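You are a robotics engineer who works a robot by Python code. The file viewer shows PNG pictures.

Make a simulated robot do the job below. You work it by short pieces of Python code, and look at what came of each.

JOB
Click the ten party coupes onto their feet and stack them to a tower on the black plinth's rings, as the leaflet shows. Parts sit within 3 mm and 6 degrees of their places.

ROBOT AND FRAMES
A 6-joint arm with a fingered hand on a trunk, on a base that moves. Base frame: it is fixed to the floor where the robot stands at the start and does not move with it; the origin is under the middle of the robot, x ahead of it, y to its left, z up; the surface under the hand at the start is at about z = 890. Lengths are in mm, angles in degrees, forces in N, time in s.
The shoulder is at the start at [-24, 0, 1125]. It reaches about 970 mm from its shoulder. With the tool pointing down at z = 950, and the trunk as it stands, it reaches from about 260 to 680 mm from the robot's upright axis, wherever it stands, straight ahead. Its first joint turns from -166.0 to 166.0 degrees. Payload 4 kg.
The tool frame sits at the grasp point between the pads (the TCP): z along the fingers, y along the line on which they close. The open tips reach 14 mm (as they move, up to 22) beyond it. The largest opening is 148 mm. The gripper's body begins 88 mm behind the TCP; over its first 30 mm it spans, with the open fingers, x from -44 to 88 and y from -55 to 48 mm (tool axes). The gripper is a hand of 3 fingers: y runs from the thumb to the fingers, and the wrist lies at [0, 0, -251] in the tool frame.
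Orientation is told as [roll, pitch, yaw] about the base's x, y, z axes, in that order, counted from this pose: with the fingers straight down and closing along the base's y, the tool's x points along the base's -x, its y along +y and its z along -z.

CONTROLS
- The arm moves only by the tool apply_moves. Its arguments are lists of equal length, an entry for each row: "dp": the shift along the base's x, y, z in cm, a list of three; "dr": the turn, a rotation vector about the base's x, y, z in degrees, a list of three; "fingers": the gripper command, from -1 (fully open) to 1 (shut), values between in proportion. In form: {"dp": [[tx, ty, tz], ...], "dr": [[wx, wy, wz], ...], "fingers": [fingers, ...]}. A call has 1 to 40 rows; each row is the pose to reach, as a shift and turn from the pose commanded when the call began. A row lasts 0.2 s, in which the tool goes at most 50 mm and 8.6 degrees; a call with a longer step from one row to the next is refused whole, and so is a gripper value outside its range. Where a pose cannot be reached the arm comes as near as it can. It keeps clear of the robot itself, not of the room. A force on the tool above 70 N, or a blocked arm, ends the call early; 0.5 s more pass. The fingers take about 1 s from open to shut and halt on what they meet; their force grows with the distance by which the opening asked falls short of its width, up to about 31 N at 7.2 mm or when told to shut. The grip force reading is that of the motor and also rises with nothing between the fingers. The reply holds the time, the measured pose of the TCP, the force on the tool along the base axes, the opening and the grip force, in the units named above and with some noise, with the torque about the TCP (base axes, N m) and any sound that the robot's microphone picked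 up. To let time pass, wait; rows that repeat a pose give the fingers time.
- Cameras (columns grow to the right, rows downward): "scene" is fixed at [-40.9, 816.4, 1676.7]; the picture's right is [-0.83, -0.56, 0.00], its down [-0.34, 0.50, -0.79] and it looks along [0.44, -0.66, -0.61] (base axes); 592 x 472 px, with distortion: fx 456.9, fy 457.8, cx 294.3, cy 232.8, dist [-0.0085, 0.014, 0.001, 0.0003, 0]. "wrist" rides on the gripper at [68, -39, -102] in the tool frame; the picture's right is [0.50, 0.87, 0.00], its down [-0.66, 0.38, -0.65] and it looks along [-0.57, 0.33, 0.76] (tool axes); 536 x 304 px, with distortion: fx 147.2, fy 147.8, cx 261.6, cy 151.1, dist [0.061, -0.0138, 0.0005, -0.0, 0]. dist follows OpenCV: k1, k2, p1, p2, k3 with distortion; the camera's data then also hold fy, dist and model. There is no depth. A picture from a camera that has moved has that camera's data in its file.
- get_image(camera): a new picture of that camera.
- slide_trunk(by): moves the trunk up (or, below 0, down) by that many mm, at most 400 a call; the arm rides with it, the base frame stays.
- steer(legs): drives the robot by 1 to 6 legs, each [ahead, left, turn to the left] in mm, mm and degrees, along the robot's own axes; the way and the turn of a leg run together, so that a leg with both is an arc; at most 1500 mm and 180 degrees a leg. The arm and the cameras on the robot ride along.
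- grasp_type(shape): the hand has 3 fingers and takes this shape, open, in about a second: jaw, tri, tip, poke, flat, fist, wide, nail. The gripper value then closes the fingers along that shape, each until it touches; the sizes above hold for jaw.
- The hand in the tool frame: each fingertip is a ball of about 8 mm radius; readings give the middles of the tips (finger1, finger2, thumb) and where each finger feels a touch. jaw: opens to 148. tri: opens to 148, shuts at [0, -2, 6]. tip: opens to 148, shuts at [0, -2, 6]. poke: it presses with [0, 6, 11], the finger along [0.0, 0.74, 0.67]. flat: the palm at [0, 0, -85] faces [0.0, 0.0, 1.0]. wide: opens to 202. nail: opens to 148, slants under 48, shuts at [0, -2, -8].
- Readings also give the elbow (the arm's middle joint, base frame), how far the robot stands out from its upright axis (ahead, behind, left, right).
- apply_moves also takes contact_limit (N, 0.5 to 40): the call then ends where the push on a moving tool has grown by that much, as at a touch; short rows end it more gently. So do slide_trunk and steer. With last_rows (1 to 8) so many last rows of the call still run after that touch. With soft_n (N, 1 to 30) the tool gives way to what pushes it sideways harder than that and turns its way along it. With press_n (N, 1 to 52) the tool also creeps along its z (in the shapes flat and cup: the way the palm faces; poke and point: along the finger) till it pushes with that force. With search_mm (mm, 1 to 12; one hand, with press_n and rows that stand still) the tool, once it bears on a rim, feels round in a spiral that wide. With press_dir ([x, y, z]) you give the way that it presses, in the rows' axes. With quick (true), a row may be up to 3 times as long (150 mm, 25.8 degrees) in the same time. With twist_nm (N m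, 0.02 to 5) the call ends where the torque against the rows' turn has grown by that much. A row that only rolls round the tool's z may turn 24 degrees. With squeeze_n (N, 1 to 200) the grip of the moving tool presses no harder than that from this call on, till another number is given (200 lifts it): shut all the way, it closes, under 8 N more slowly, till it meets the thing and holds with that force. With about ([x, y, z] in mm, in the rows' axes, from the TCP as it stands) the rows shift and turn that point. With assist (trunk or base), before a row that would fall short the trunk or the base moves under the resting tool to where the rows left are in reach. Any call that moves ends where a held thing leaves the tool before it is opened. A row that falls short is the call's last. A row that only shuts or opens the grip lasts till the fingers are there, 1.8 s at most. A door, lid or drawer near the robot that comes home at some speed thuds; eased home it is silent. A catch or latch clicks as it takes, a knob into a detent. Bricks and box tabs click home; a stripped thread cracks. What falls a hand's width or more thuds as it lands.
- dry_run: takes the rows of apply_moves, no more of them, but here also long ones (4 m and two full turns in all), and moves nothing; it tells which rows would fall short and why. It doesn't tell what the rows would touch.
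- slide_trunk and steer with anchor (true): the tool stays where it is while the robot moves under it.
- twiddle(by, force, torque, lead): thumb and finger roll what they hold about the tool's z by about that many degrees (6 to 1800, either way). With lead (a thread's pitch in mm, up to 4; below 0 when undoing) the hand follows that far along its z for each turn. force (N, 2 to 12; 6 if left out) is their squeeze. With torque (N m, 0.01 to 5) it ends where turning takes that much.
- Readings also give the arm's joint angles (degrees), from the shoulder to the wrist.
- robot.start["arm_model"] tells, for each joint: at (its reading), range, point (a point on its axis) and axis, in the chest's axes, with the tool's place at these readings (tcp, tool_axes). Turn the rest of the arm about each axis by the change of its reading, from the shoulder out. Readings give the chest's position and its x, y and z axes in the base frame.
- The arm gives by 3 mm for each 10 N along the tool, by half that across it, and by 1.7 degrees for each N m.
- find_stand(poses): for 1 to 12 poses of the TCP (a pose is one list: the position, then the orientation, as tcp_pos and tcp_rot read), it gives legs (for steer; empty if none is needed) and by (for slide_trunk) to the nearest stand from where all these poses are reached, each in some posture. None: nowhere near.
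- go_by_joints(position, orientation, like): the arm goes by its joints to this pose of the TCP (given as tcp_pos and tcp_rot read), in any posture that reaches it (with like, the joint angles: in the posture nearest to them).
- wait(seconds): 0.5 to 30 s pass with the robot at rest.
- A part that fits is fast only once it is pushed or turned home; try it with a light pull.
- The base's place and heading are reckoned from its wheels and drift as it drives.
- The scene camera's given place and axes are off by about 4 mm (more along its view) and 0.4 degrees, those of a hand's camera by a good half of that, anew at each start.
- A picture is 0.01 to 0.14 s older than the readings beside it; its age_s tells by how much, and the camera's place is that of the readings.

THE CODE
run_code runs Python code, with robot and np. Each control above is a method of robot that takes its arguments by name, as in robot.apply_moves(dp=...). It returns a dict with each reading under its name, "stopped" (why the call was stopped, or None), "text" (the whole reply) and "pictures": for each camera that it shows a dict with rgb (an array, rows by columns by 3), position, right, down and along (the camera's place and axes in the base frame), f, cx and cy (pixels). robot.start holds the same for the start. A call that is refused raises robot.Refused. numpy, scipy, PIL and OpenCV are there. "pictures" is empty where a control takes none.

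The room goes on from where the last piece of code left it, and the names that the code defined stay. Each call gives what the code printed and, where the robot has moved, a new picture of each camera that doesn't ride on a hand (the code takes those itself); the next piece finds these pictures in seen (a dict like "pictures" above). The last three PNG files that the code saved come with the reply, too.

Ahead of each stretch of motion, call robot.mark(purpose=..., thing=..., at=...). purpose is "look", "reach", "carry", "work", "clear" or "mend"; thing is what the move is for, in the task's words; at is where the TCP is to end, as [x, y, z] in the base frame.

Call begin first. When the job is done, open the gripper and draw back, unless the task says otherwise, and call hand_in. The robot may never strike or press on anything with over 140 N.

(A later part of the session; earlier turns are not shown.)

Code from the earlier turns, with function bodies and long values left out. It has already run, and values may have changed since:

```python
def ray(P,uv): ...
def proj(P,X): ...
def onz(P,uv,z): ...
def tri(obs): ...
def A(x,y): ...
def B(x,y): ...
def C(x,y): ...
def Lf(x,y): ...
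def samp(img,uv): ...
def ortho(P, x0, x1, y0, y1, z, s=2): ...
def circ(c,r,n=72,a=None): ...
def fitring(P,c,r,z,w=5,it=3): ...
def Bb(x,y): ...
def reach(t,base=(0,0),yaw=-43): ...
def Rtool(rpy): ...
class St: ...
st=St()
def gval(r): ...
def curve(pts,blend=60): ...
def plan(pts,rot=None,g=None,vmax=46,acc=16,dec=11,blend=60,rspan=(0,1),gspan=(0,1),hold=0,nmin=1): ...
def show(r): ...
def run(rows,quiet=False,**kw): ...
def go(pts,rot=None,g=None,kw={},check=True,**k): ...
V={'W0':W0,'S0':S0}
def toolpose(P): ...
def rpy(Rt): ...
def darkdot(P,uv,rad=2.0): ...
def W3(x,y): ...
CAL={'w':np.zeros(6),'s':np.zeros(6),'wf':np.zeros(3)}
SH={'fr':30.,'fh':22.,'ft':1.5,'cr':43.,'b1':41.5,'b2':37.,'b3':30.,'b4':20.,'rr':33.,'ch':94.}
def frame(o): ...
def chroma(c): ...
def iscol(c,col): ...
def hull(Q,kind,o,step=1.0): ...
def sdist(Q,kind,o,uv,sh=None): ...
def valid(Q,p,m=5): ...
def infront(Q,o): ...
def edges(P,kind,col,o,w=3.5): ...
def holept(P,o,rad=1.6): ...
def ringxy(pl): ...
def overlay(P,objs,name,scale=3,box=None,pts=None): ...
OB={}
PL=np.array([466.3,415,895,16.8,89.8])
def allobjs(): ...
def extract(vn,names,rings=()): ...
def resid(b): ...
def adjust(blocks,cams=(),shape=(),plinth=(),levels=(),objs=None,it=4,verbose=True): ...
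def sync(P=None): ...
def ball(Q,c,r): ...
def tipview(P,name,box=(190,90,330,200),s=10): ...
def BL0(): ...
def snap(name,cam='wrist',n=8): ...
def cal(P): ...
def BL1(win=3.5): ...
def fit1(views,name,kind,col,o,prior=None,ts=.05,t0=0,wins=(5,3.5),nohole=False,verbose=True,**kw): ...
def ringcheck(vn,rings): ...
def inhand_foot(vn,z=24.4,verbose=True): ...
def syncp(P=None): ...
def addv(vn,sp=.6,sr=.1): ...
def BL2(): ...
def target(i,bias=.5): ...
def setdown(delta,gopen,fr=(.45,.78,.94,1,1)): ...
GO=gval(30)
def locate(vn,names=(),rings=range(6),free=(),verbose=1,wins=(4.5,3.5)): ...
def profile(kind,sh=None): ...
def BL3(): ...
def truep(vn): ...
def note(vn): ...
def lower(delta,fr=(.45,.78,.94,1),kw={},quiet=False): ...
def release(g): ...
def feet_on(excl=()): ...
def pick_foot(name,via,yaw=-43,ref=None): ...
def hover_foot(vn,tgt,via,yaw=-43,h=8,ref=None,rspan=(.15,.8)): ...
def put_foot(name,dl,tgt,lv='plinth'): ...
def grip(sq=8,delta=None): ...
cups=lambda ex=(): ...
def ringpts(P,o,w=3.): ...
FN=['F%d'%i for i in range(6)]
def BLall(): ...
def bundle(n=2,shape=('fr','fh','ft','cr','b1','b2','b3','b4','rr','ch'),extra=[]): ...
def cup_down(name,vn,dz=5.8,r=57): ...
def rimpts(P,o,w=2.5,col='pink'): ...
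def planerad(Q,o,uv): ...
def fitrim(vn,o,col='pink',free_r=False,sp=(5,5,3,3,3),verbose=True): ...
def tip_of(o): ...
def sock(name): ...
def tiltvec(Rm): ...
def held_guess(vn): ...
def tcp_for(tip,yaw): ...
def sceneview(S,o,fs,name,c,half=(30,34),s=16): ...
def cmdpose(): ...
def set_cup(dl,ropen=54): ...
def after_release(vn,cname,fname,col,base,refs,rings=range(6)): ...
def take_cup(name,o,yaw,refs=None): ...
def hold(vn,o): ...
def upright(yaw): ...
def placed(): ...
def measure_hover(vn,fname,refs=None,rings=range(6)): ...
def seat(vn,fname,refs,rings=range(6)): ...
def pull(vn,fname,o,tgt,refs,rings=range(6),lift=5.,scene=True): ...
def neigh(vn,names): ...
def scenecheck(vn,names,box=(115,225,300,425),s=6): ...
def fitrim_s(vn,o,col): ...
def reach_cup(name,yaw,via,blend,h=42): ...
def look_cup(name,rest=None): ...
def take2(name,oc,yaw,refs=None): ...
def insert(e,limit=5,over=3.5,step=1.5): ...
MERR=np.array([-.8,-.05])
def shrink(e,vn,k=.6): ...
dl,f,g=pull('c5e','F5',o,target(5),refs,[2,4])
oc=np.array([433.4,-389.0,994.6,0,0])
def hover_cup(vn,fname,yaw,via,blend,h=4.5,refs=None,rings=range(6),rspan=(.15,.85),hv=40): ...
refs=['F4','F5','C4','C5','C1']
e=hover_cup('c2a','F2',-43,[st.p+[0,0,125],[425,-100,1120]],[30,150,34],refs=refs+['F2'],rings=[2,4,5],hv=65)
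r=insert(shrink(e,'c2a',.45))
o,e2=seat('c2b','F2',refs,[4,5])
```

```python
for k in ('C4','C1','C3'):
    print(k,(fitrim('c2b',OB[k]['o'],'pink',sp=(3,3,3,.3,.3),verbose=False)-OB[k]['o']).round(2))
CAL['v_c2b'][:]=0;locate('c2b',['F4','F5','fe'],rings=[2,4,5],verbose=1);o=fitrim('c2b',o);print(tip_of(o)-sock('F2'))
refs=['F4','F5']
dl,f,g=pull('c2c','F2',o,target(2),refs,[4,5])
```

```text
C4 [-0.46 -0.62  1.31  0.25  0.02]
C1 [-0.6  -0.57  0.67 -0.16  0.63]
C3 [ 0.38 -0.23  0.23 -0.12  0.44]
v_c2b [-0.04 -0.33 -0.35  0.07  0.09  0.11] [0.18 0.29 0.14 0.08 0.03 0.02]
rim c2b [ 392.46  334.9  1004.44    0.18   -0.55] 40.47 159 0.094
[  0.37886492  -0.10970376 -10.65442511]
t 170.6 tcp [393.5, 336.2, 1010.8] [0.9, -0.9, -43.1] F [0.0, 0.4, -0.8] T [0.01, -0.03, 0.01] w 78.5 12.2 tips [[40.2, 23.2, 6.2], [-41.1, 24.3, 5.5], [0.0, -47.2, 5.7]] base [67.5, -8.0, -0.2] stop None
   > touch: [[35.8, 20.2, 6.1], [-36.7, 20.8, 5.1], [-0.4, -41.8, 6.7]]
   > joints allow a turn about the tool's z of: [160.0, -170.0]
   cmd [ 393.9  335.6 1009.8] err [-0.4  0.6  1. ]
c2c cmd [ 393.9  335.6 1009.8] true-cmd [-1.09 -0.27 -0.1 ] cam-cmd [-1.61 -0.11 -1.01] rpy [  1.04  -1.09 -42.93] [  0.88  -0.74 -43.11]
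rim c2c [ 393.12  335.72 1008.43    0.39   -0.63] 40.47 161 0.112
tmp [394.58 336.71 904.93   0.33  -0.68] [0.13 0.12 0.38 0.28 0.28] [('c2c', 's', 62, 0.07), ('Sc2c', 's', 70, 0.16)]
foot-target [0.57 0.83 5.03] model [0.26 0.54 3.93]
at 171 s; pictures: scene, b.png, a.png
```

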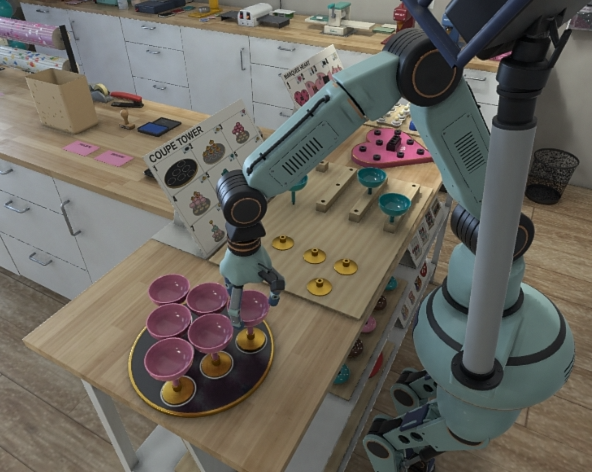

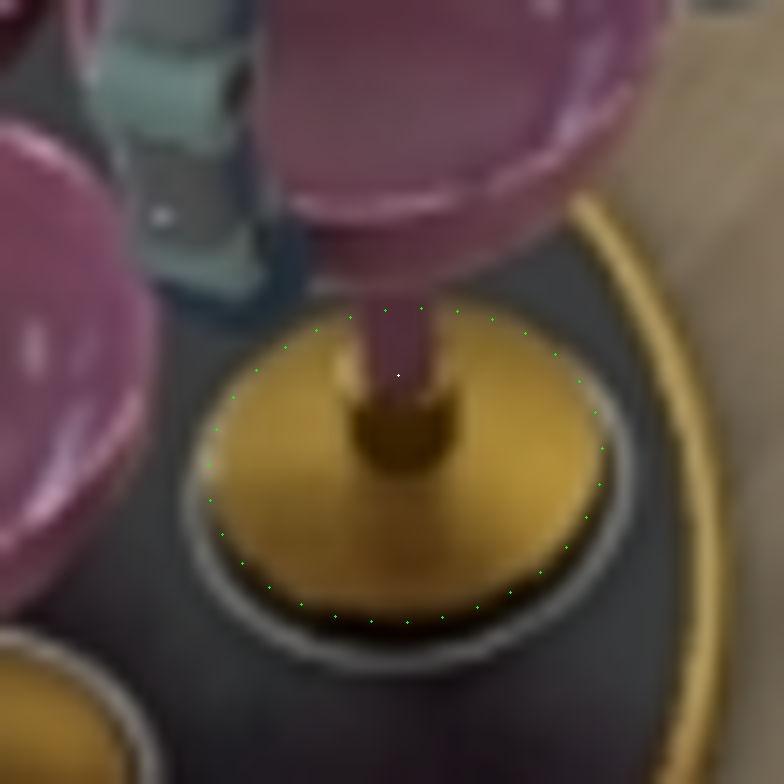

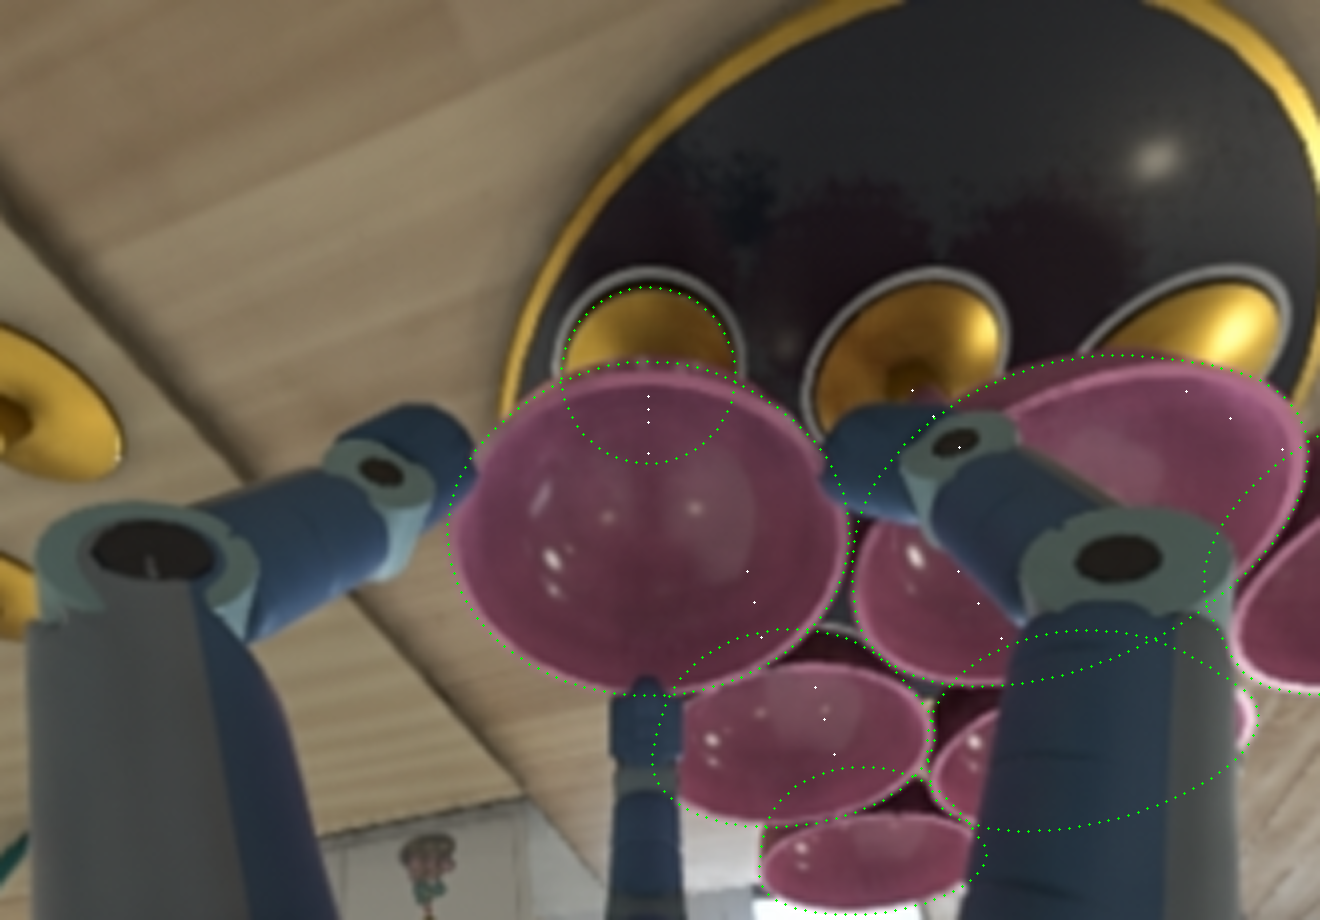

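```python
set_cup(np.array([-.2,-.5,-4.7]),52.3)
o=after_release('c2d','C2','F2','pink',target(2),refs,[4,5]);print('rim-ring',(o[:3]-ringxy(PL)[2]).round(2))
_res0=resid
def resid(b):
    if b[2]=='rim': return (planerad(cal(V[b[0]]),OB[b[1]]['o'],b[3])-SH['ri'])*b[4]
    return _res0(b)
def rimblocks(vn,names,w=2.5):
    out=[];P=V[vn];Q=cal(P)
    for k in names:
        o=OB[k]['o']
        if not infront(Q,o): continue
        try: uv,n=rimpts(P,o,w,OB[k]['col'])
        except Exception: continue
        if len(uv)<15: continue
        wt=1/np.abs(planerad(Q,o,uv+.5*n)-planerad(Q,o,uv-.5*n));k_=wt>.45
        if k_.sum()>=15: out.append((vn,k,'rim',uv[k_],wt[k_]))
    return out
def locate(vn,names=(),rings=range(6),free=(),verbose=1,wins=(4.5,3.5)):
    if 'v_'+vn not in CAL: addv(vn,.8,.1)
    rn=[k for k in names if k[0] in 'CT' and OB[k]['kind']=='cup'];names=[k for k in names if k not in rn]
    for w in wins:
        bl=extract(vn,list(names)+list(free),rings,w)+rimblocks(vn,rn,w-1)
        adjust(bl,['v_'+vn],objs=[k for k in free if any(b[1]==k for b in bl)],it=3,verbose=verbose*(w==wins[-1]))
    if verbose: print([(b[1],b[2][:2],len(b[3]),round(float(np.median(np.abs(resid(b)))),2)) for b in bl])
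    return truep(vn)
CN=['C%d'%i for i in range(6)]
for k in CN: OB[k]['o'][3:]=0;OB[k]['o'][2]=1004.8
RG=ringxy(PL);ZR=1004.8
TT={'G0':np.r_[RG[[0,1,3],:2].mean(0),ZR],'G2':np.r_[RG[[1,2,4],:2].mean(0),ZR],'G5':np.r_[RG[[3,4,5],:2].mean(0),ZR]};print(TT)
f=OB['fd']['o'][:3]
robot.mark(purpose='clear',thing='pink coupe',at=(st.p+[0,0,50]).round(0).tolist())
def pick_foot(name,via,yaw=-43,ref=None,blend=None,gspan=(.15,.7)):
    o=OB[name]['o'];tp=o[:3]+[0,0,24.3]-[*MERR,0]
    robot.mark(purpose='reach',thing='gold foot',at=tp.round(0).tolist())
    go(via+[tp],rot=yaw,g=GO,gspan=gspan,blend=blend,dec=8,acc=12,rspan=(.15,.85))
    vn=name+'_g';P=snap(vn);locate(vn,ref,rings=(),free=[name],verbose=0);note(vn)
    d=OB[name]['o'][:3]+[0,0,24.3]-truep(vn);print('offset',d.round(2),OB[name]['o'].round(2))
    assert np.abs(d).max()<5
    return d
d=pick_foot('fd',[st.p+[0,0,60],[460,180,1050],f+[0,0,85]],ref=['fb','fc','fe','t_l','t_m'],blend=[30,80,45])
overlay(V['fd_g'],[(OB[k]['kind'],OB[k]['o']) for k in feet_on()+cups()],'a.png',3)
scenecheck('S5',placed()+FN)
```

```text
t 172.1 tcp [393.2, 335.2, 1005.0] [0.9, -0.9, -43.1] F [-0.8, 0.2, -0.1] T [0.01, 0.01, 0.02] w 87.9 0.0 tips [[44.5, 26.2, 6.3], [-44.7, 26.5, 5.8], [0.5, -51.9, 6.6]] base [67.5, -8.0, -0.2] stop None
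   > joints allow a turn about the tool's z of: [160.0, -170.0]
   cmd [ 393.7  335.1 1005.1] err [-0.5  0.1 -0.1]
c2d cmd [ 393.7  335.1 1005.1] true-cmd [-0.3  -0.24 -0.13] cam-cmd [ 0.82  0.76 -0.4 ] rpy [  0.87  -1.08 -42.94] [  0.89  -0.81 -43.08]
rim c2d [ 393.49  335.25 1004.25   -0.18    0.13] 40.47 176 0.112
rim-ring [ -0.86  -0.99 104.35]
{'G0': array([ 515.79051732,  398.51424132, 1004.8       ]), 'G2': array([ 430.0210803 ,  373.50941982, 1004.8       ]), 'G5': array([ 451.25098818,  460.2903419 , 1004.8       ])}
t 175.5 tcp [524.5, 30.4, 924.8] [0.1, 0.1, -42.9] F [0.1, 0.9, -0.4] T [-0.01, -0.01, 0.0] w 45.3 0.0 tips [[26.2, 15.0, 5.8], [-26.0, 15.1, 6.0], [0.5, -29.9, 4.6]] base [67.5, -8.0, -0.2] stop None
   > joints allow a turn about the tool's z of: [210.0, -130.0]
   cmd [525.9  31.2 924.8] err [-1.4 -0.8 -0. ]
fd_g cmd [525.9  31.2 924.8] true-cmd [-1.28  0.36 -1.01] cam-cmd [-0.16 -1.1  -0.48] rpy [  0.17  -0.18 -42.88] [  0.1    0.1  -42.92]
offset [ 0.93 -0.34  1.05] [525.56  31.23 900.57  -0.01   0.  ]
at 176 s; pictures: scene, a.png, b.png
```

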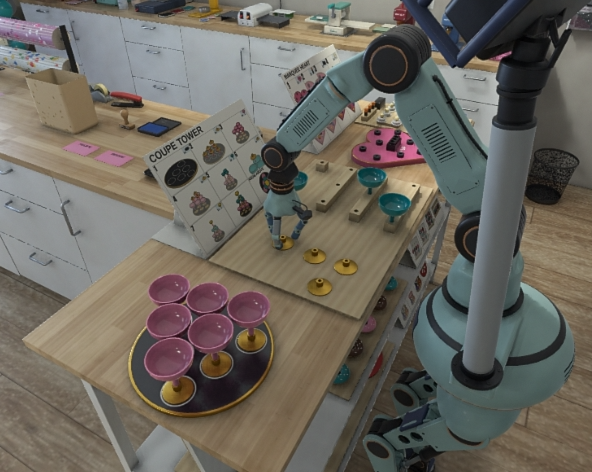

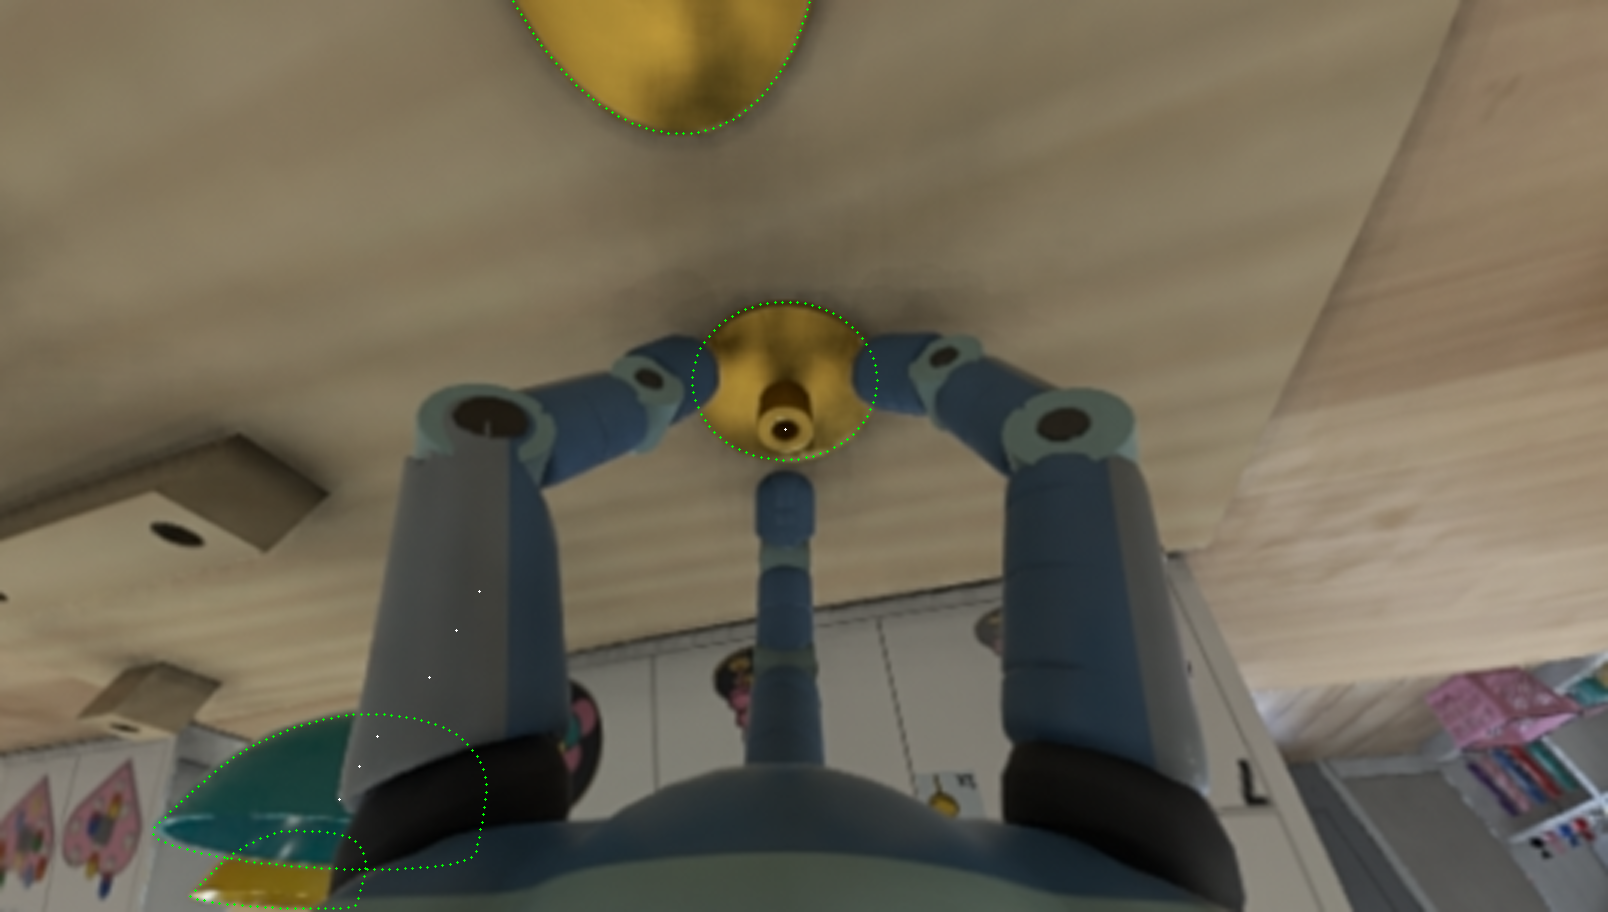

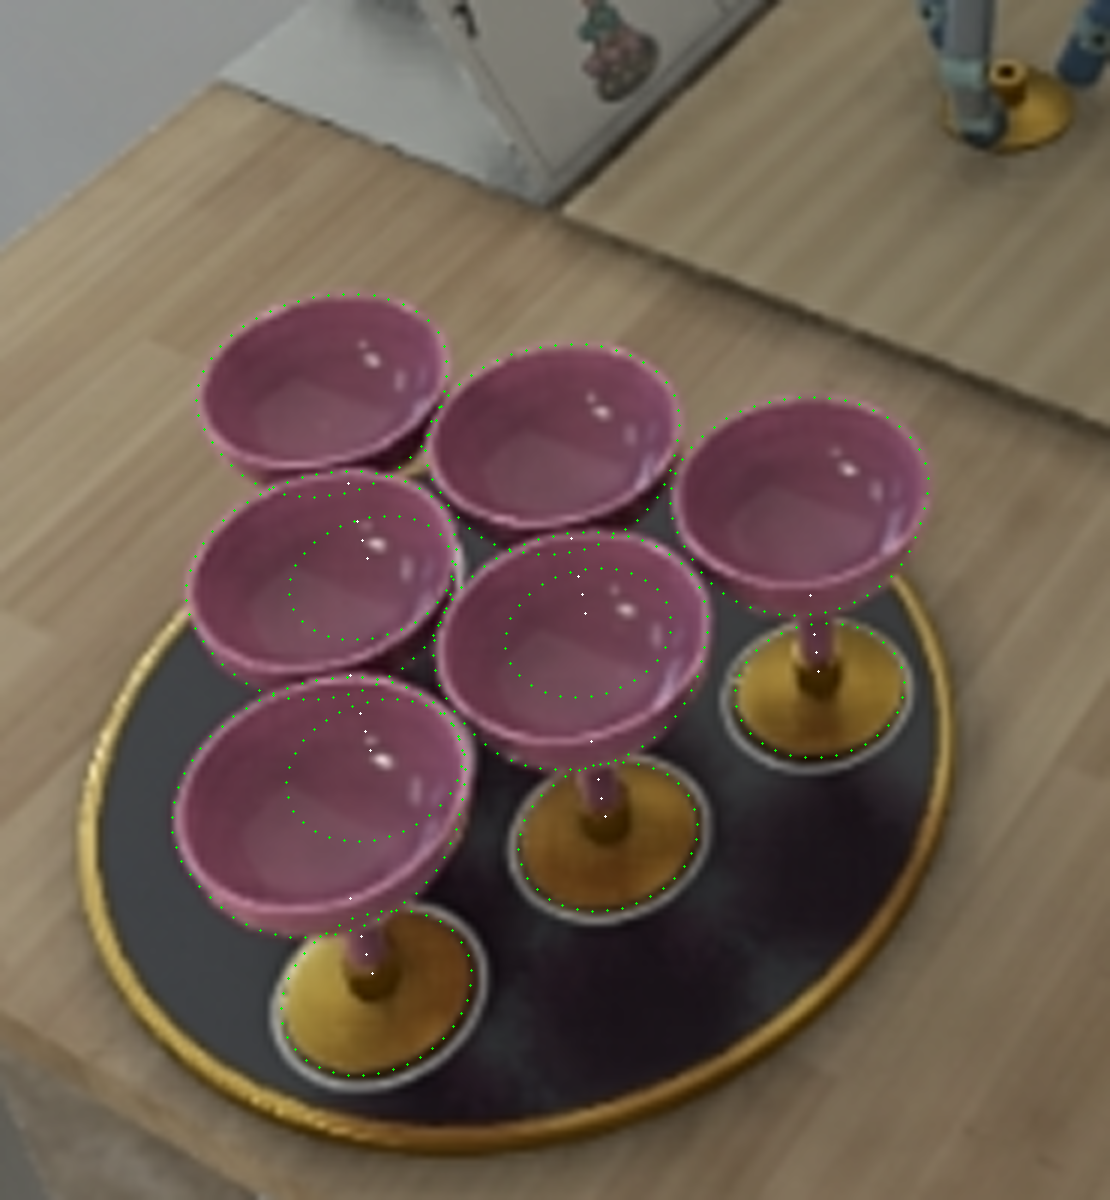

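```python
def hover_foot2(vn,tgt,via,blend,refs,rings=range(6),yaw=-43,h=7):
    robot.mark(purpose='carry',thing='gold foot',at=(tgt+[0,0,24.3]).round(0).tolist())
    tp=tgt+[0,0,24.3+h]-[*MERR,0]-[.8,0,0]
    go(via+[tp+[0,0,34],tp],rot=yaw,rspan=(.15,.8),blend=blend,dec=7,acc=12)
    P=snap(vn);P['occ']=[OB[k]['o'] for k in FN];locate(vn,refs,rings=rings,verbose=1);note(vn);print(inhand_foot(vn))
    overlay(P,[('foot',OB['held']['o'])]+[(OB[k]['kind'],OB[k]['o']) for k in refs],'a.png',3)
    dl=tgt-OB['held']['o'][:3];print('dl',dl.round(2));return dl
grip(7,delta=d*[.6,.6,.5]);OB['fd']['gone']=True
dl=hover_foot2('g0a',TT['G0'],[st.p+[0,0,40],[520,200,1070]],[30,70,28],CN,rings=())
```

```text
t 177.2 tcp [524.7, 30.4, 925.0] [0.1, 0.1, -42.9] F [-0.8, -0.2, 0.0] T [-0.02, 0.01, 0.01] w 11.3 7.0 tips [[11.7, 7.2, 5.5], [-11.2, 5.4, 5.9], [0.2, -12.2, 6.4]] base [67.5, -8.0, -0.2] stop None
   > mean force: [0.0, -0.18, 0.03]
   > touch: [[6.8, 5.2, 5.8], [-6.9, 2.9, 6.2], [0.8, -8.1, 5.4]]
   > joints allow a turn about the tool's z of: [210.0, -130.0]
   cmd [525.9  31.2 924.8] err [-1.2 -0.8  0.2]
t 180.7 tcp [515.7, 398.3, 1035.8] [0.1, 0.0, -42.9] F [-0.2, 0.0, -0.2] T [-0.01, -0.01, 0.0] w 11.7 5.3 tips [[11.5, 7.5, 5.9], [-11.2, 5.4, 5.9], [0.2, -12.2, 6.4]] base [67.5, -8.0, -0.2] stop None
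   > touch: [[6.2, 5.2, 6.2], [-6.0, 2.7, 6.3], [-0.3, -7.0, 6.2]]
   > joints allow a turn about the tool's z of: [170.0, -170.0]
   cmd [ 515.8  398.6 1036.1] err [-0.1 -0.3 -0.3]
v_g0a [-0.04 -0.   -0.78 -0.21 -0.06 -0.07] [0.19 0.18 0.08 0.06 0.05 0.06]
[('C0', 'ri', 92, 0.11), ('C1', 'ri', 124, 0.26), ('C3', 'ri', 113, 0.13), ('C4', 'ri', 62, 0.14)]
g0a cmd [ 515.8  398.6 1036.1] true-cmd [-0.93  0.11 -0.84] cam-cmd [-0.42  0.04 -1.43] rpy [  0.2   -0.43 -42.78] [  0.12   0.09 -42.93]
held [ 515.36  399.41 1010.47   -0.8     0.1 ] [0.24 0.16 0.62 1.08 1.11] [('g0a', 's', 79, 0.06)]
(array([ -0.00925274,   0.80757199, -24.20067124]), array([-0.80034444,  0.09650192]))
dl [ 0.43 -0.89 -5.67]
at 181 s; pictures: scene, a.png
```

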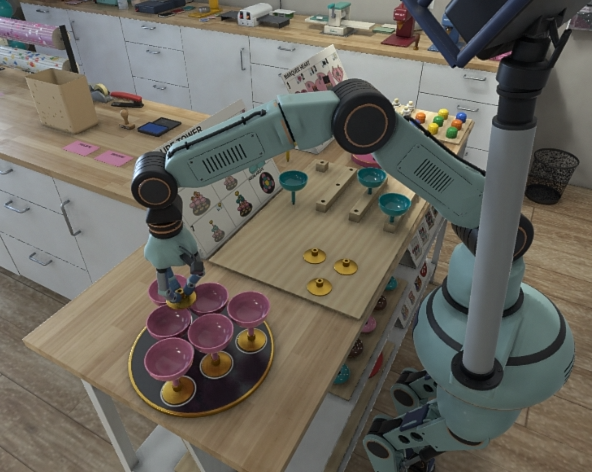

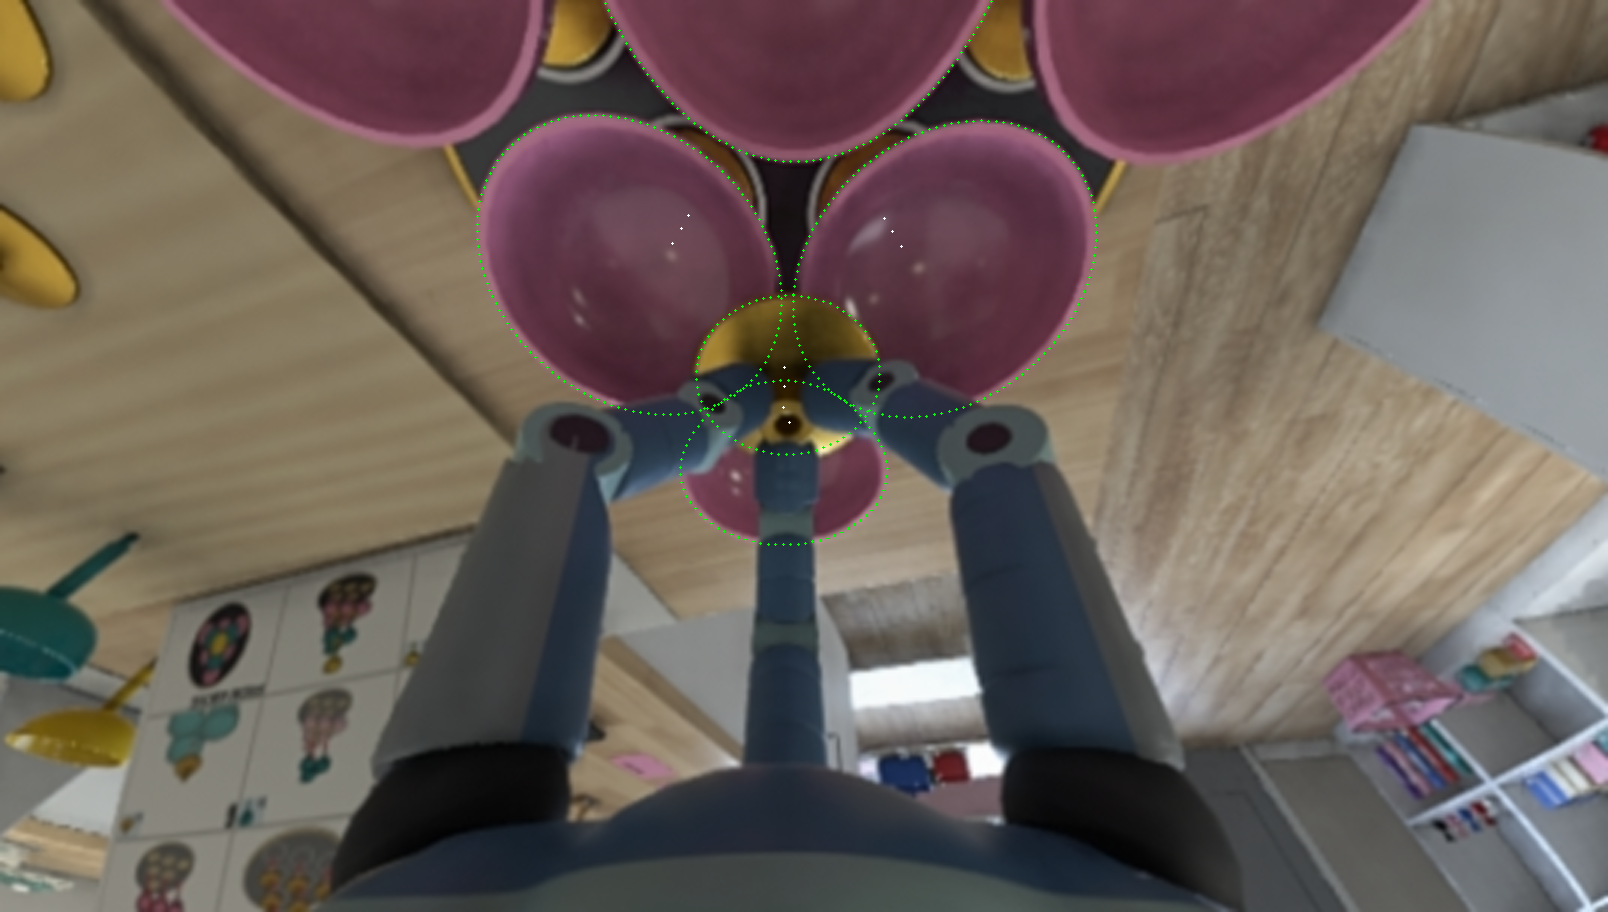

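```python
def put_foot2(name,dl,tgt,refs,vn,rings=()):
    assert np.abs(dl[:2]).max()<6 and -14<dl[2]<-3,dl
    setdown(dl,GO,fr=(.45,.78,.94,1));OB.pop('held')
    P=snap(vn);locate(vn,refs,rings=rings,verbose=0);note(vn)
    f=fit1([vn],name,'foot','gold',tgt,prior=(4,4,.7),ts=.5);print(name,'err',(f[:3]-tgt).round(2))
    overlay(P,[(OB[k]['kind'],OB[k]['o']) for k in refs+[name]],'b.png',3)
put_foot2('G0',dl,TT['G0'],CN,'g0b')
```

```text
t 182.7 tcp [516.1, 397.9, 1030.8] [0.1, 0.0, -42.9] F [0.2, -0.3, 0.2] T [0.01, 0.0, -0.01] w 43.3 0.0 tips [[26.6, 15.2, 6.3], [-26.0, 14.5, 5.6], [-0.1, -29.4, 6.6]] base [67.5, -8.0, -0.2] stop None
   > joints allow a turn about the tool's z of: [170.0, -170.0]
   cmd [ 516.2  397.7 1030.4] err [-0.1  0.2  0.4]
g0b cmd [ 516.2  397.7 1030.4] true-cmd [-1.12  0.61  0.23] cam-cmd [-0.25  0.44  0.84] rpy [  0.22  -0.44 -42.77] [  0.12   0.01 -43.  ]
G0 [ 514.93  399.24 1005.09   -0.06   -0.12] [0.17 0.11 0.31 0.3  0.35] [('g0b', 's', 92, 0.19), ('g0b', 'h', 2, 0.06)]
G0 err [-0.86  0.73  0.29]
at 183 s; pictures: scene, b.png
```

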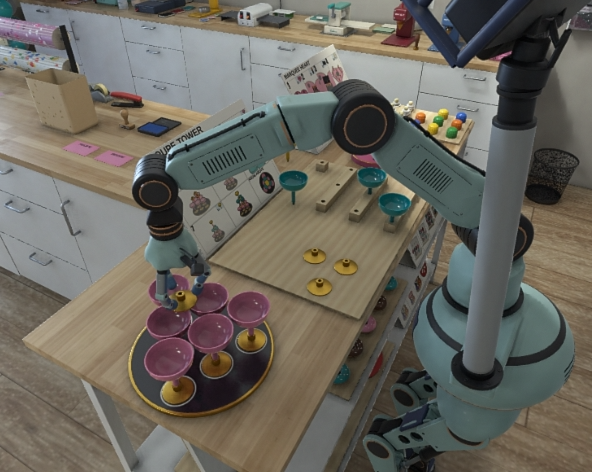

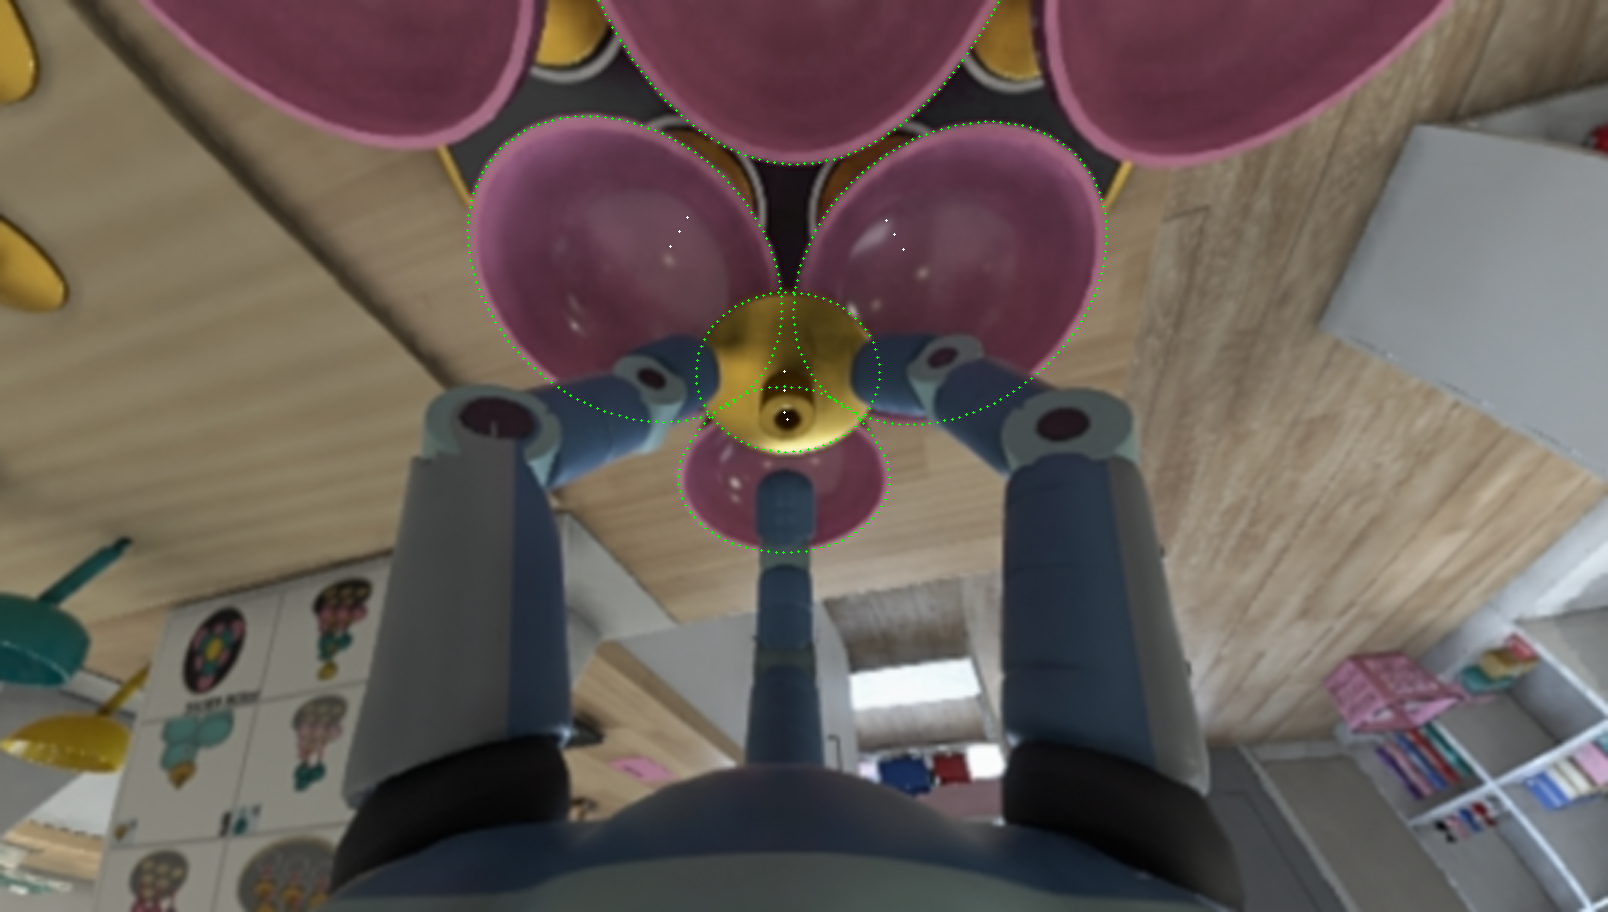

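```python
f=OB['fc']['o'][:3]
d=pick_foot('fc',[st.p+[0,0,42],[455,190,1068],f+[0,0,85]],ref=['fb','fe','t_l','t_m','t_r'],blend=[24,80,45])
grip(7,delta=d*[.6,.6,.5]);OB['fc']['gone']=True
dl=hover_foot2('g5a',TT['G5'],[st.p+[0,0,40],[436,200,1074]],[30,70,28],CN+['G0','F4','F5'],rings=[4,5])
put_foot2('G5',dl+[0,0,.1],TT['G5'],CN+['G0','F4','F5'],'g5b',[4,5])
```

```text
t 186.2 tcp [426.8, 30.5, 925.2] [0.1, 0.1, -42.9] F [0.2, -0.3, 0.1] T [-0.01, 0.01, 0.0] w 43.4 0.0 tips [[26.6, 15.2, 6.3], [-26.0, 14.5, 5.6], [-0.1, -29.4, 6.6]] base [67.5, -8.0, -0.2] stop None
   > joints allow a turn about the tool's z of: [210.0, -130.0]
   cmd [425.9  30.  924.7] err [0.9 0.5 0.5]
fc_g cmd [425.9  30.  924.7] true-cmd [ 0.34  0.44 -1.57] cam-cmd [ 0.12 -0.58 -0.14] rpy [  0.03  -0.27 -42.75] [  0.08   0.13 -43.03]
offset [-1.17 -0.43  1.66] [425.09  30.06 900.53  -0.01   0.01]
t 188.1 tcp [426.2, 30.2, 924.7] [0.1, 0.0, -42.9] F [-0.1, -0.2, 0.6] T [-0.01, 0.0, 0.02] w 11.0 7.5 tips [[12.2, 6.3, 5.3], [-12.2, 6.4, 6.5], [-0.4, -12.0, 6.6]] base [67.5, -8.0, -0.2] stop None
   > touch: [[6.8, 2.6, 5.9], [-6.9, 5.1, 5.4], [-1.2, -6.7, 6.4]]
   > joints allow a turn about the tool's z of: [210.0, -130.0]
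   cmd [425.2  29.8 925.6] err [ 1.   0.4 -0.9]
t 191.8 tcp [449.0, 463.5, 1035.1] [0.1, 0.0, -42.9] F [0.1, -0.2, -0.4] T [0.0, 0.04, 0.0] w 11.3 7.1 tips [[12.2, 6.3, 5.3], [-13.3, 6.1, 6.4], [-0.4, -12.0, 6.6]] base [67.5, -8.0, -0.2] stop None
   > touch: [[6.8, 3.1, 5.0], [-6.7, 3.5, 5.9], [-0.8, -7.4, 5.9]]
   > joints allow a turn about the tool's z of: [160.0, -170.0]
   cmd [ 451.3  460.3 1036.1] err [-2.3  3.2 -1. ]
v_g5a [ 0.68  1.32 -0.71  0.1  -0.06 -0.04] [0.14 0.11 0.06 0.03 0.04 0.02]
[('G0', 'si', 60, 0.22), ('F4', 'si', 26, 0.21), ('F5', 'si', 30, 0.03), (4, 'ri', 25, 0.17), (5, 'ri', 34, 0.1), ('C0', 'ri', 42, 0.21), ('C1', 'ri', 57, 0.16), ('C2', 'ri', 176, 0.13), ('C3', 'ri', 52, 0.13), ('C4', 'ri', 127, 0.16), ('C5', 'ri', 112, 0.15)]
g5a cmd [ 451.3  460.3 1036.1] true-cmd [-1.09  1.2   0.52] cam-cmd [-1.77  0.66 -0.88] rpy [  0.07  -0.1  -42.91] [  0.12   0.14 -43.05]
held [ 451.31  462.27 1010.04   -0.07    3.47] [0.25 0.18 0.51 1.02 0.64] [('g5a', 's', 87, 0.12)]
(array([  1.83386187,   1.26837882, -25.18126516]), array([-0.07034619,  3.46974146]))
dl [-0.06 -1.98 -5.24]
t 193.7 tcp [451.7, 458.0, 1032.0] [0.1, 0.0, -42.9] F [-0.3, 0.6, -0.4] T [0.0, 0.0, -0.01] w 43.7 0.0 tips [[24.8, 15.5, 5.7], [-26.0, 14.1, 6.5], [-0.1, -29.7, 6.0]] base [67.5, -8.0, -0.2] stop None
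   > joints allow a turn about the tool's z of: [160.0, -170.0]
   cmd [ 451.2  458.4 1031. ] err [ 0.5 -0.4  1. ]
g5b cmd [ 451.2  458.4 1031. ] true-cmd [-0.49 -0.47  0.54] cam-cmd [-0.83 -0.08 -1.07] rpy [  0.1   -0.13 -42.88] [  0.12   0.16 -43.01]
G5 [ 451.51  458.   1005.25   -0.09   -0.06] [0.18 0.11 0.31 0.3  0.36] [('g5b', 's', 88, 0.11), ('g5b', 'h', 2, 0.04)]
G5 err [ 0.26 -2.29  0.45]
at 194 s; pictures: scene, a.png, b.png
```

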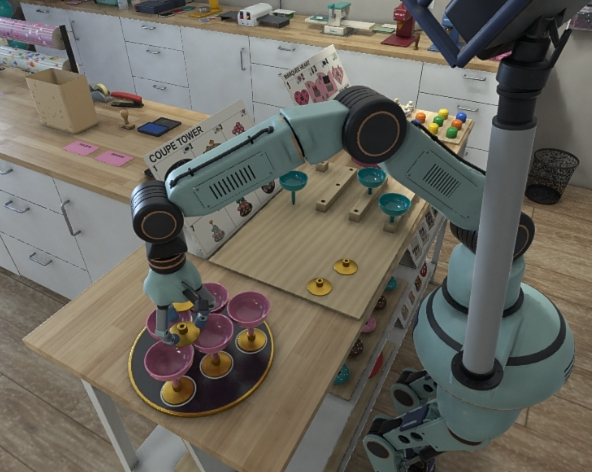

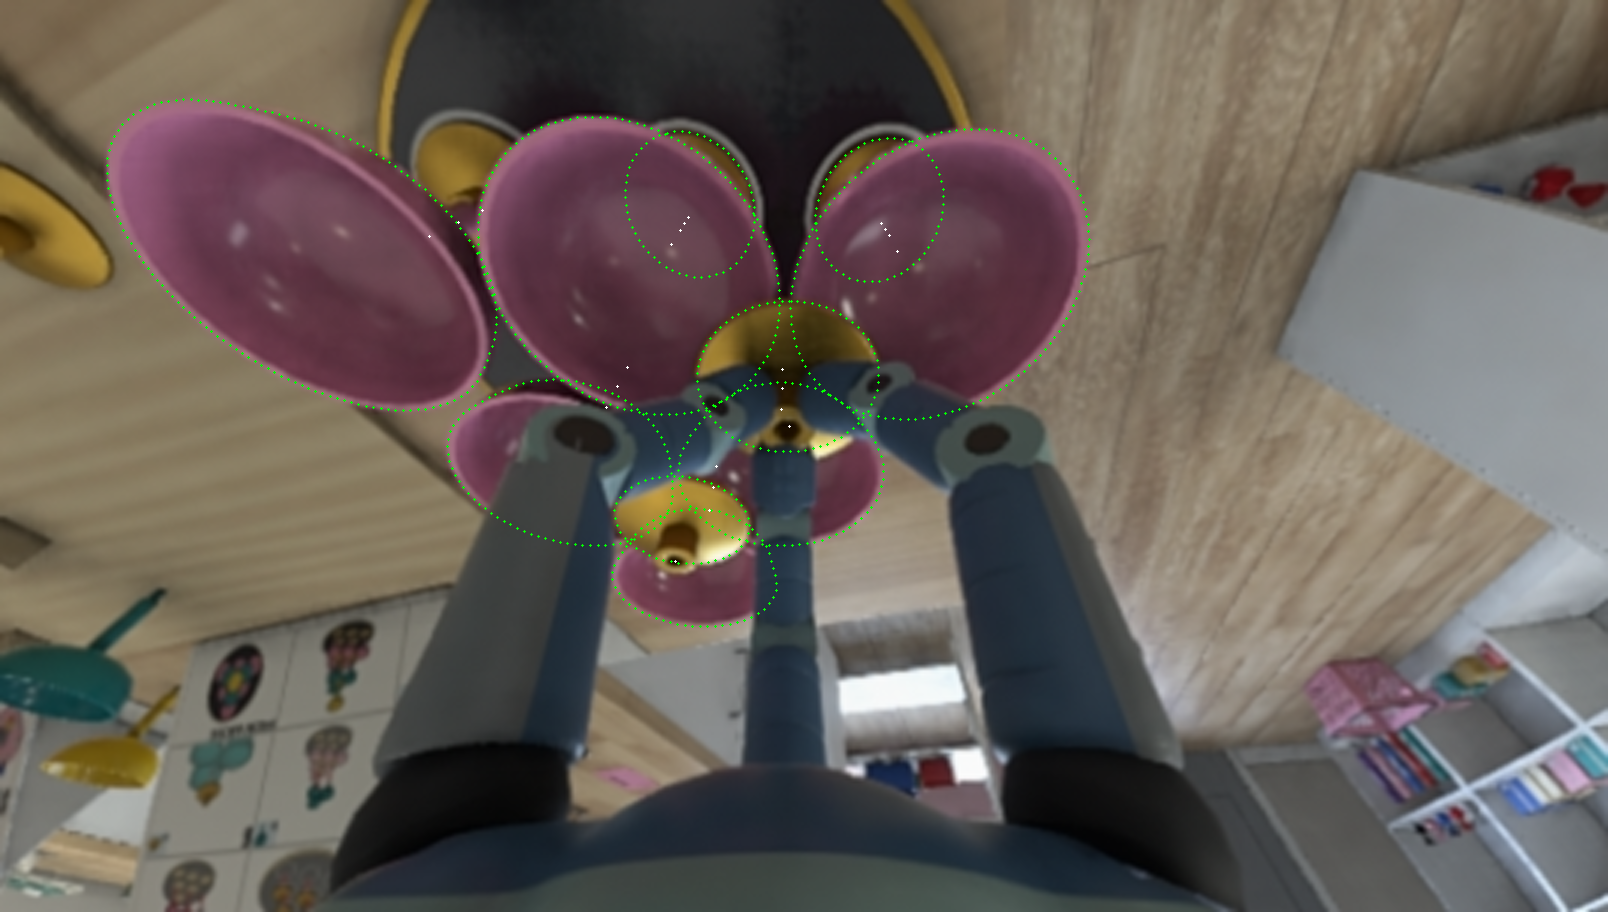

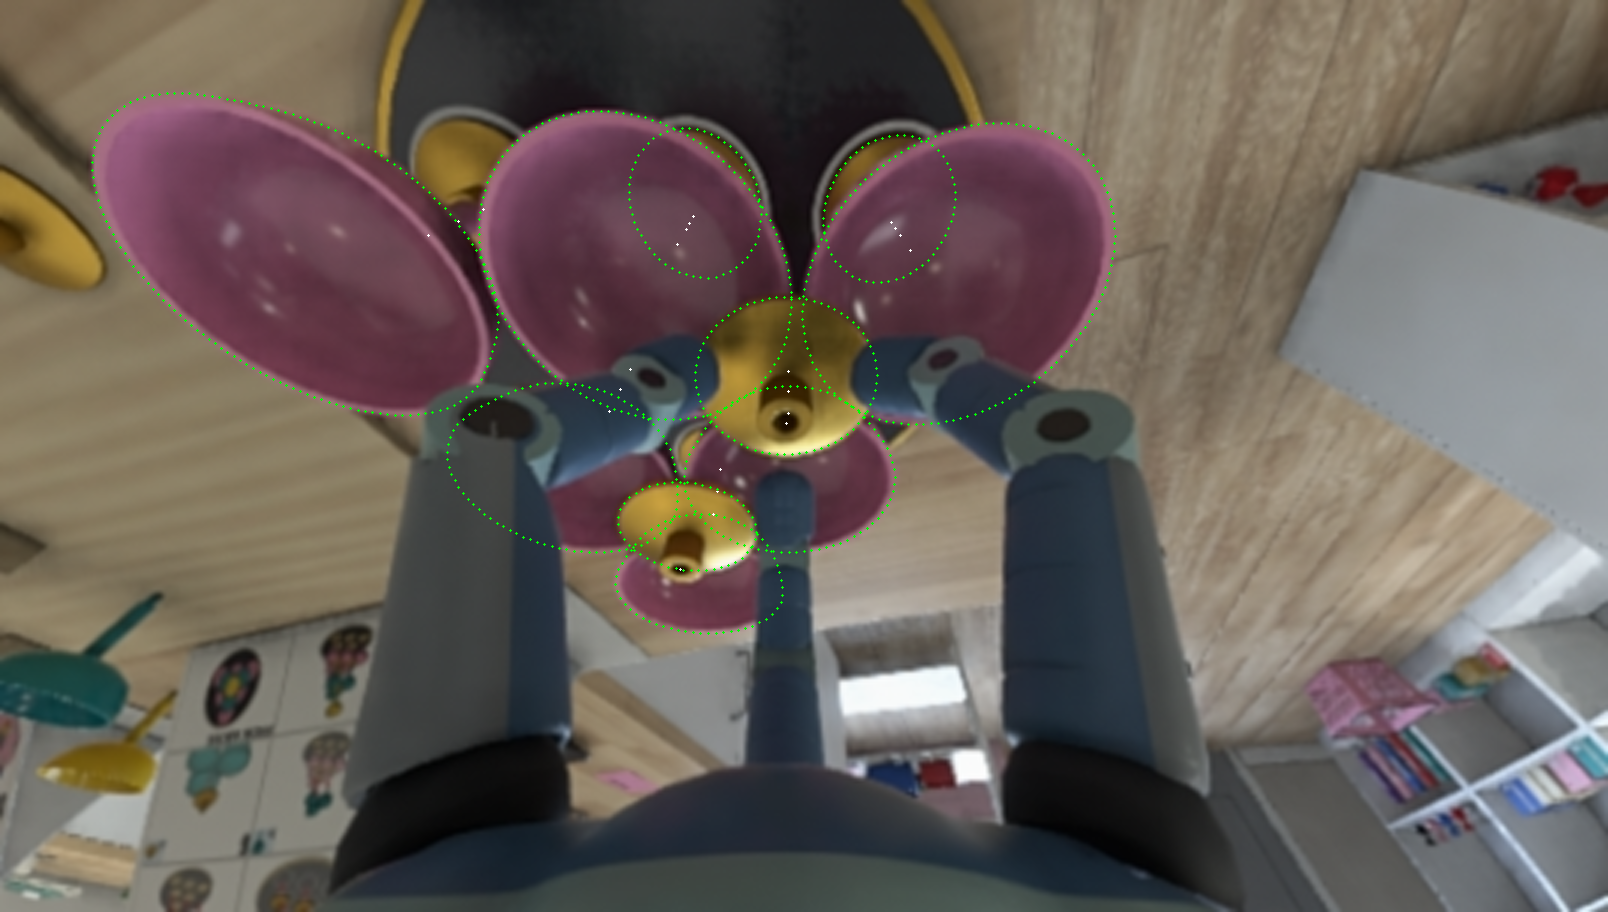

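```python
f=OB['fb']['o'][:3]
d=pick_foot('fb',[st.p+[0,0,42],[380,190,1068],f+[0,0,85]],ref=['fe','t_l','t_m','t_r'],blend=[24,80,45])
grip(7,delta=d*[.5,.5,.4]);OB['fb']['gone']=True
refs=CN+['G0','G5','F4','F2']
dl=hover_foot2('g2a',TT['G2'],[st.p+[0,0,40],[385,180,1072]],[30,70,28],refs,rings=[2,4])
dl[:2]=-shrink(-dl,'g2a',.55)[:2];dl[2]+=.55*((truep('g2a')-st.p)[2]-.2)+.1
put_foot2('G2',dl,TT['G2'],refs,'g2b',[2,4])
```

```text
t 197.4 tcp [336.4, 22.5, 925.0] [0.1, 0.2, -43.0] F [-0.1, 0.7, -0.4] T [0.01, -0.01, -0.01] w 44.0 0.1 tips [[24.8, 15.5, 5.7], [-26.2, 14.7, 5.5], [-0.1, -29.7, 6.0]] base [67.5, -8.0, -0.2] stop None
   > joints allow a turn about the tool's z of: [210.0, -130.0]
   cmd [338.4  22.  925. ] err [-2.   0.5  0. ]
fb_g cmd [338.4  22.  925. ] true-cmd [-0.73  2.03 -1.51] cam-cmd [-0.71  0.75 -0.91] rpy [  0.16  -0.18 -42.83] [  0.18   0.15 -43.01]
offset [-0.09 -1.99  1.36] [337.55  22.05 900.52  -0.01   0.01]
t 199.3 tcp [337.5, 23.3, 925.4] [0.3, 0.0, -43.0] F [-0.1, -0.1, -0.1] T [-0.02, -0.02, 0.02] w 11.3 5.2 tips [[12.3, 6.7, 5.5], [-11.3, 7.2, 6.0], [0.4, -12.2, 6.2]] base [67.5, -8.0, -0.2] stop None
   > touch: [[7.1, 4.8, 6.4], [-6.8, 3.4, 6.8], [1.1, -7.4, 6.6]]
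   > joints allow a turn about the tool's z of: [210.0, -130.0]
   cmd [338.3  21.  925.5] err [-0.8  2.3 -0.1]
t 202.8 tcp [430.3, 373.9, 1036.2] [0.2, 0.0, -43.0] F [0.9, 0.9, 0.0] T [-0.04, -0.02, 0.03] w 11.2 4.9 tips [[12.5, 6.4, 5.2], [-11.3, 7.2, 6.0], [0.4, -12.2, 6.2]] base [67.5, -8.0, -0.2] stop None
   > touch: [[7.2, 3.3, 4.6], [-7.4, 3.3, 6.0], [0.8, -7.2, 6.1]]
   > joints allow a turn about the tool's z of: [170.0, -170.0]
   cmd [ 430.   373.6 1036.1] err [0.3 0.3 0.1]
v_g2a [ 1.08 -0.2  -0.63  0.11 -0.01  0.11] [0.12 0.1  0.06 0.03 0.03 0.02]
[('G0', 'si', 63, 0.17), ('G5', 'si', 120, 0.2), ('F4', 'si', 29, 0.12), ('F2', 'si', 25, 0.19), (2, 'ri', 29, 0.21), (4, 'ri', 31, 0.13), ('C0', 'ri', 39, 0.11), ('C1', 'ri', 55, 0.09), ('C2', 'ri', 130, 0.2), ('C3', 'ri', 38, 0.18), ('C4', 'ri', 86, 0.16), ('C5', 'ri', 143, 0.2)]
g2a cmd [ 430.   373.6 1036.1] true-cmd [-0.54  0.14  0.78] cam-cmd [-0.24 -1.04  0.43] rpy [  0.05  -0.12 -42.84] [ -0.01   0.05 -42.9 ]
held [ 430.12  375.43 1012.24   -0.75   -0.08] [0.24 0.16 0.62 1.09 1.11] [('g2a', 's', 78, 0.06)]
(array([  0.33396115,   2.90300264, -24.29049448]), array([-0.74947832, -0.07692964]))
dl [-0.09 -1.92 -7.44]
aim [-0.05  1.81  7.44]
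t 204.7 tcp [429.3, 371.7, 1030.1] [0.3, 0.0, -43.0] F [0.8, 0.3, 1.1] T [-0.03, -0.01, 0.01] w 44.3 0.0 tips [[26.3, 15.4, 5.4], [-26.1, 15.3, 5.5], [0.0, -30.0, 6.3]] base [67.5, -8.0, -0.2] stop None
   > joints allow a turn about the tool's z of: [170.0, -170.0]
   cmd [ 430.1  371.7 1029.1] err [-0.8 -0.   1. ]
g2b cmd [ 430.1  371.7 1029.1] true-cmd [-0.18 -0.05  0.94] cam-cmd [-1.82 -0.32  0.43] rpy [  0.13  -0.1  -42.85] [  0.22   0.12 -42.96]
G2 [ 429.87  373.   1005.37   -0.02   -0.07] [0.18 0.1  0.29 0.27 0.33] [('g2b', 's', 97, 0.08), ('g2b', 'h', 2, 0.07)]
G2 err [-0.15 -0.51  0.57]
at 205 s; pictures: scene, a.png, b.png
```

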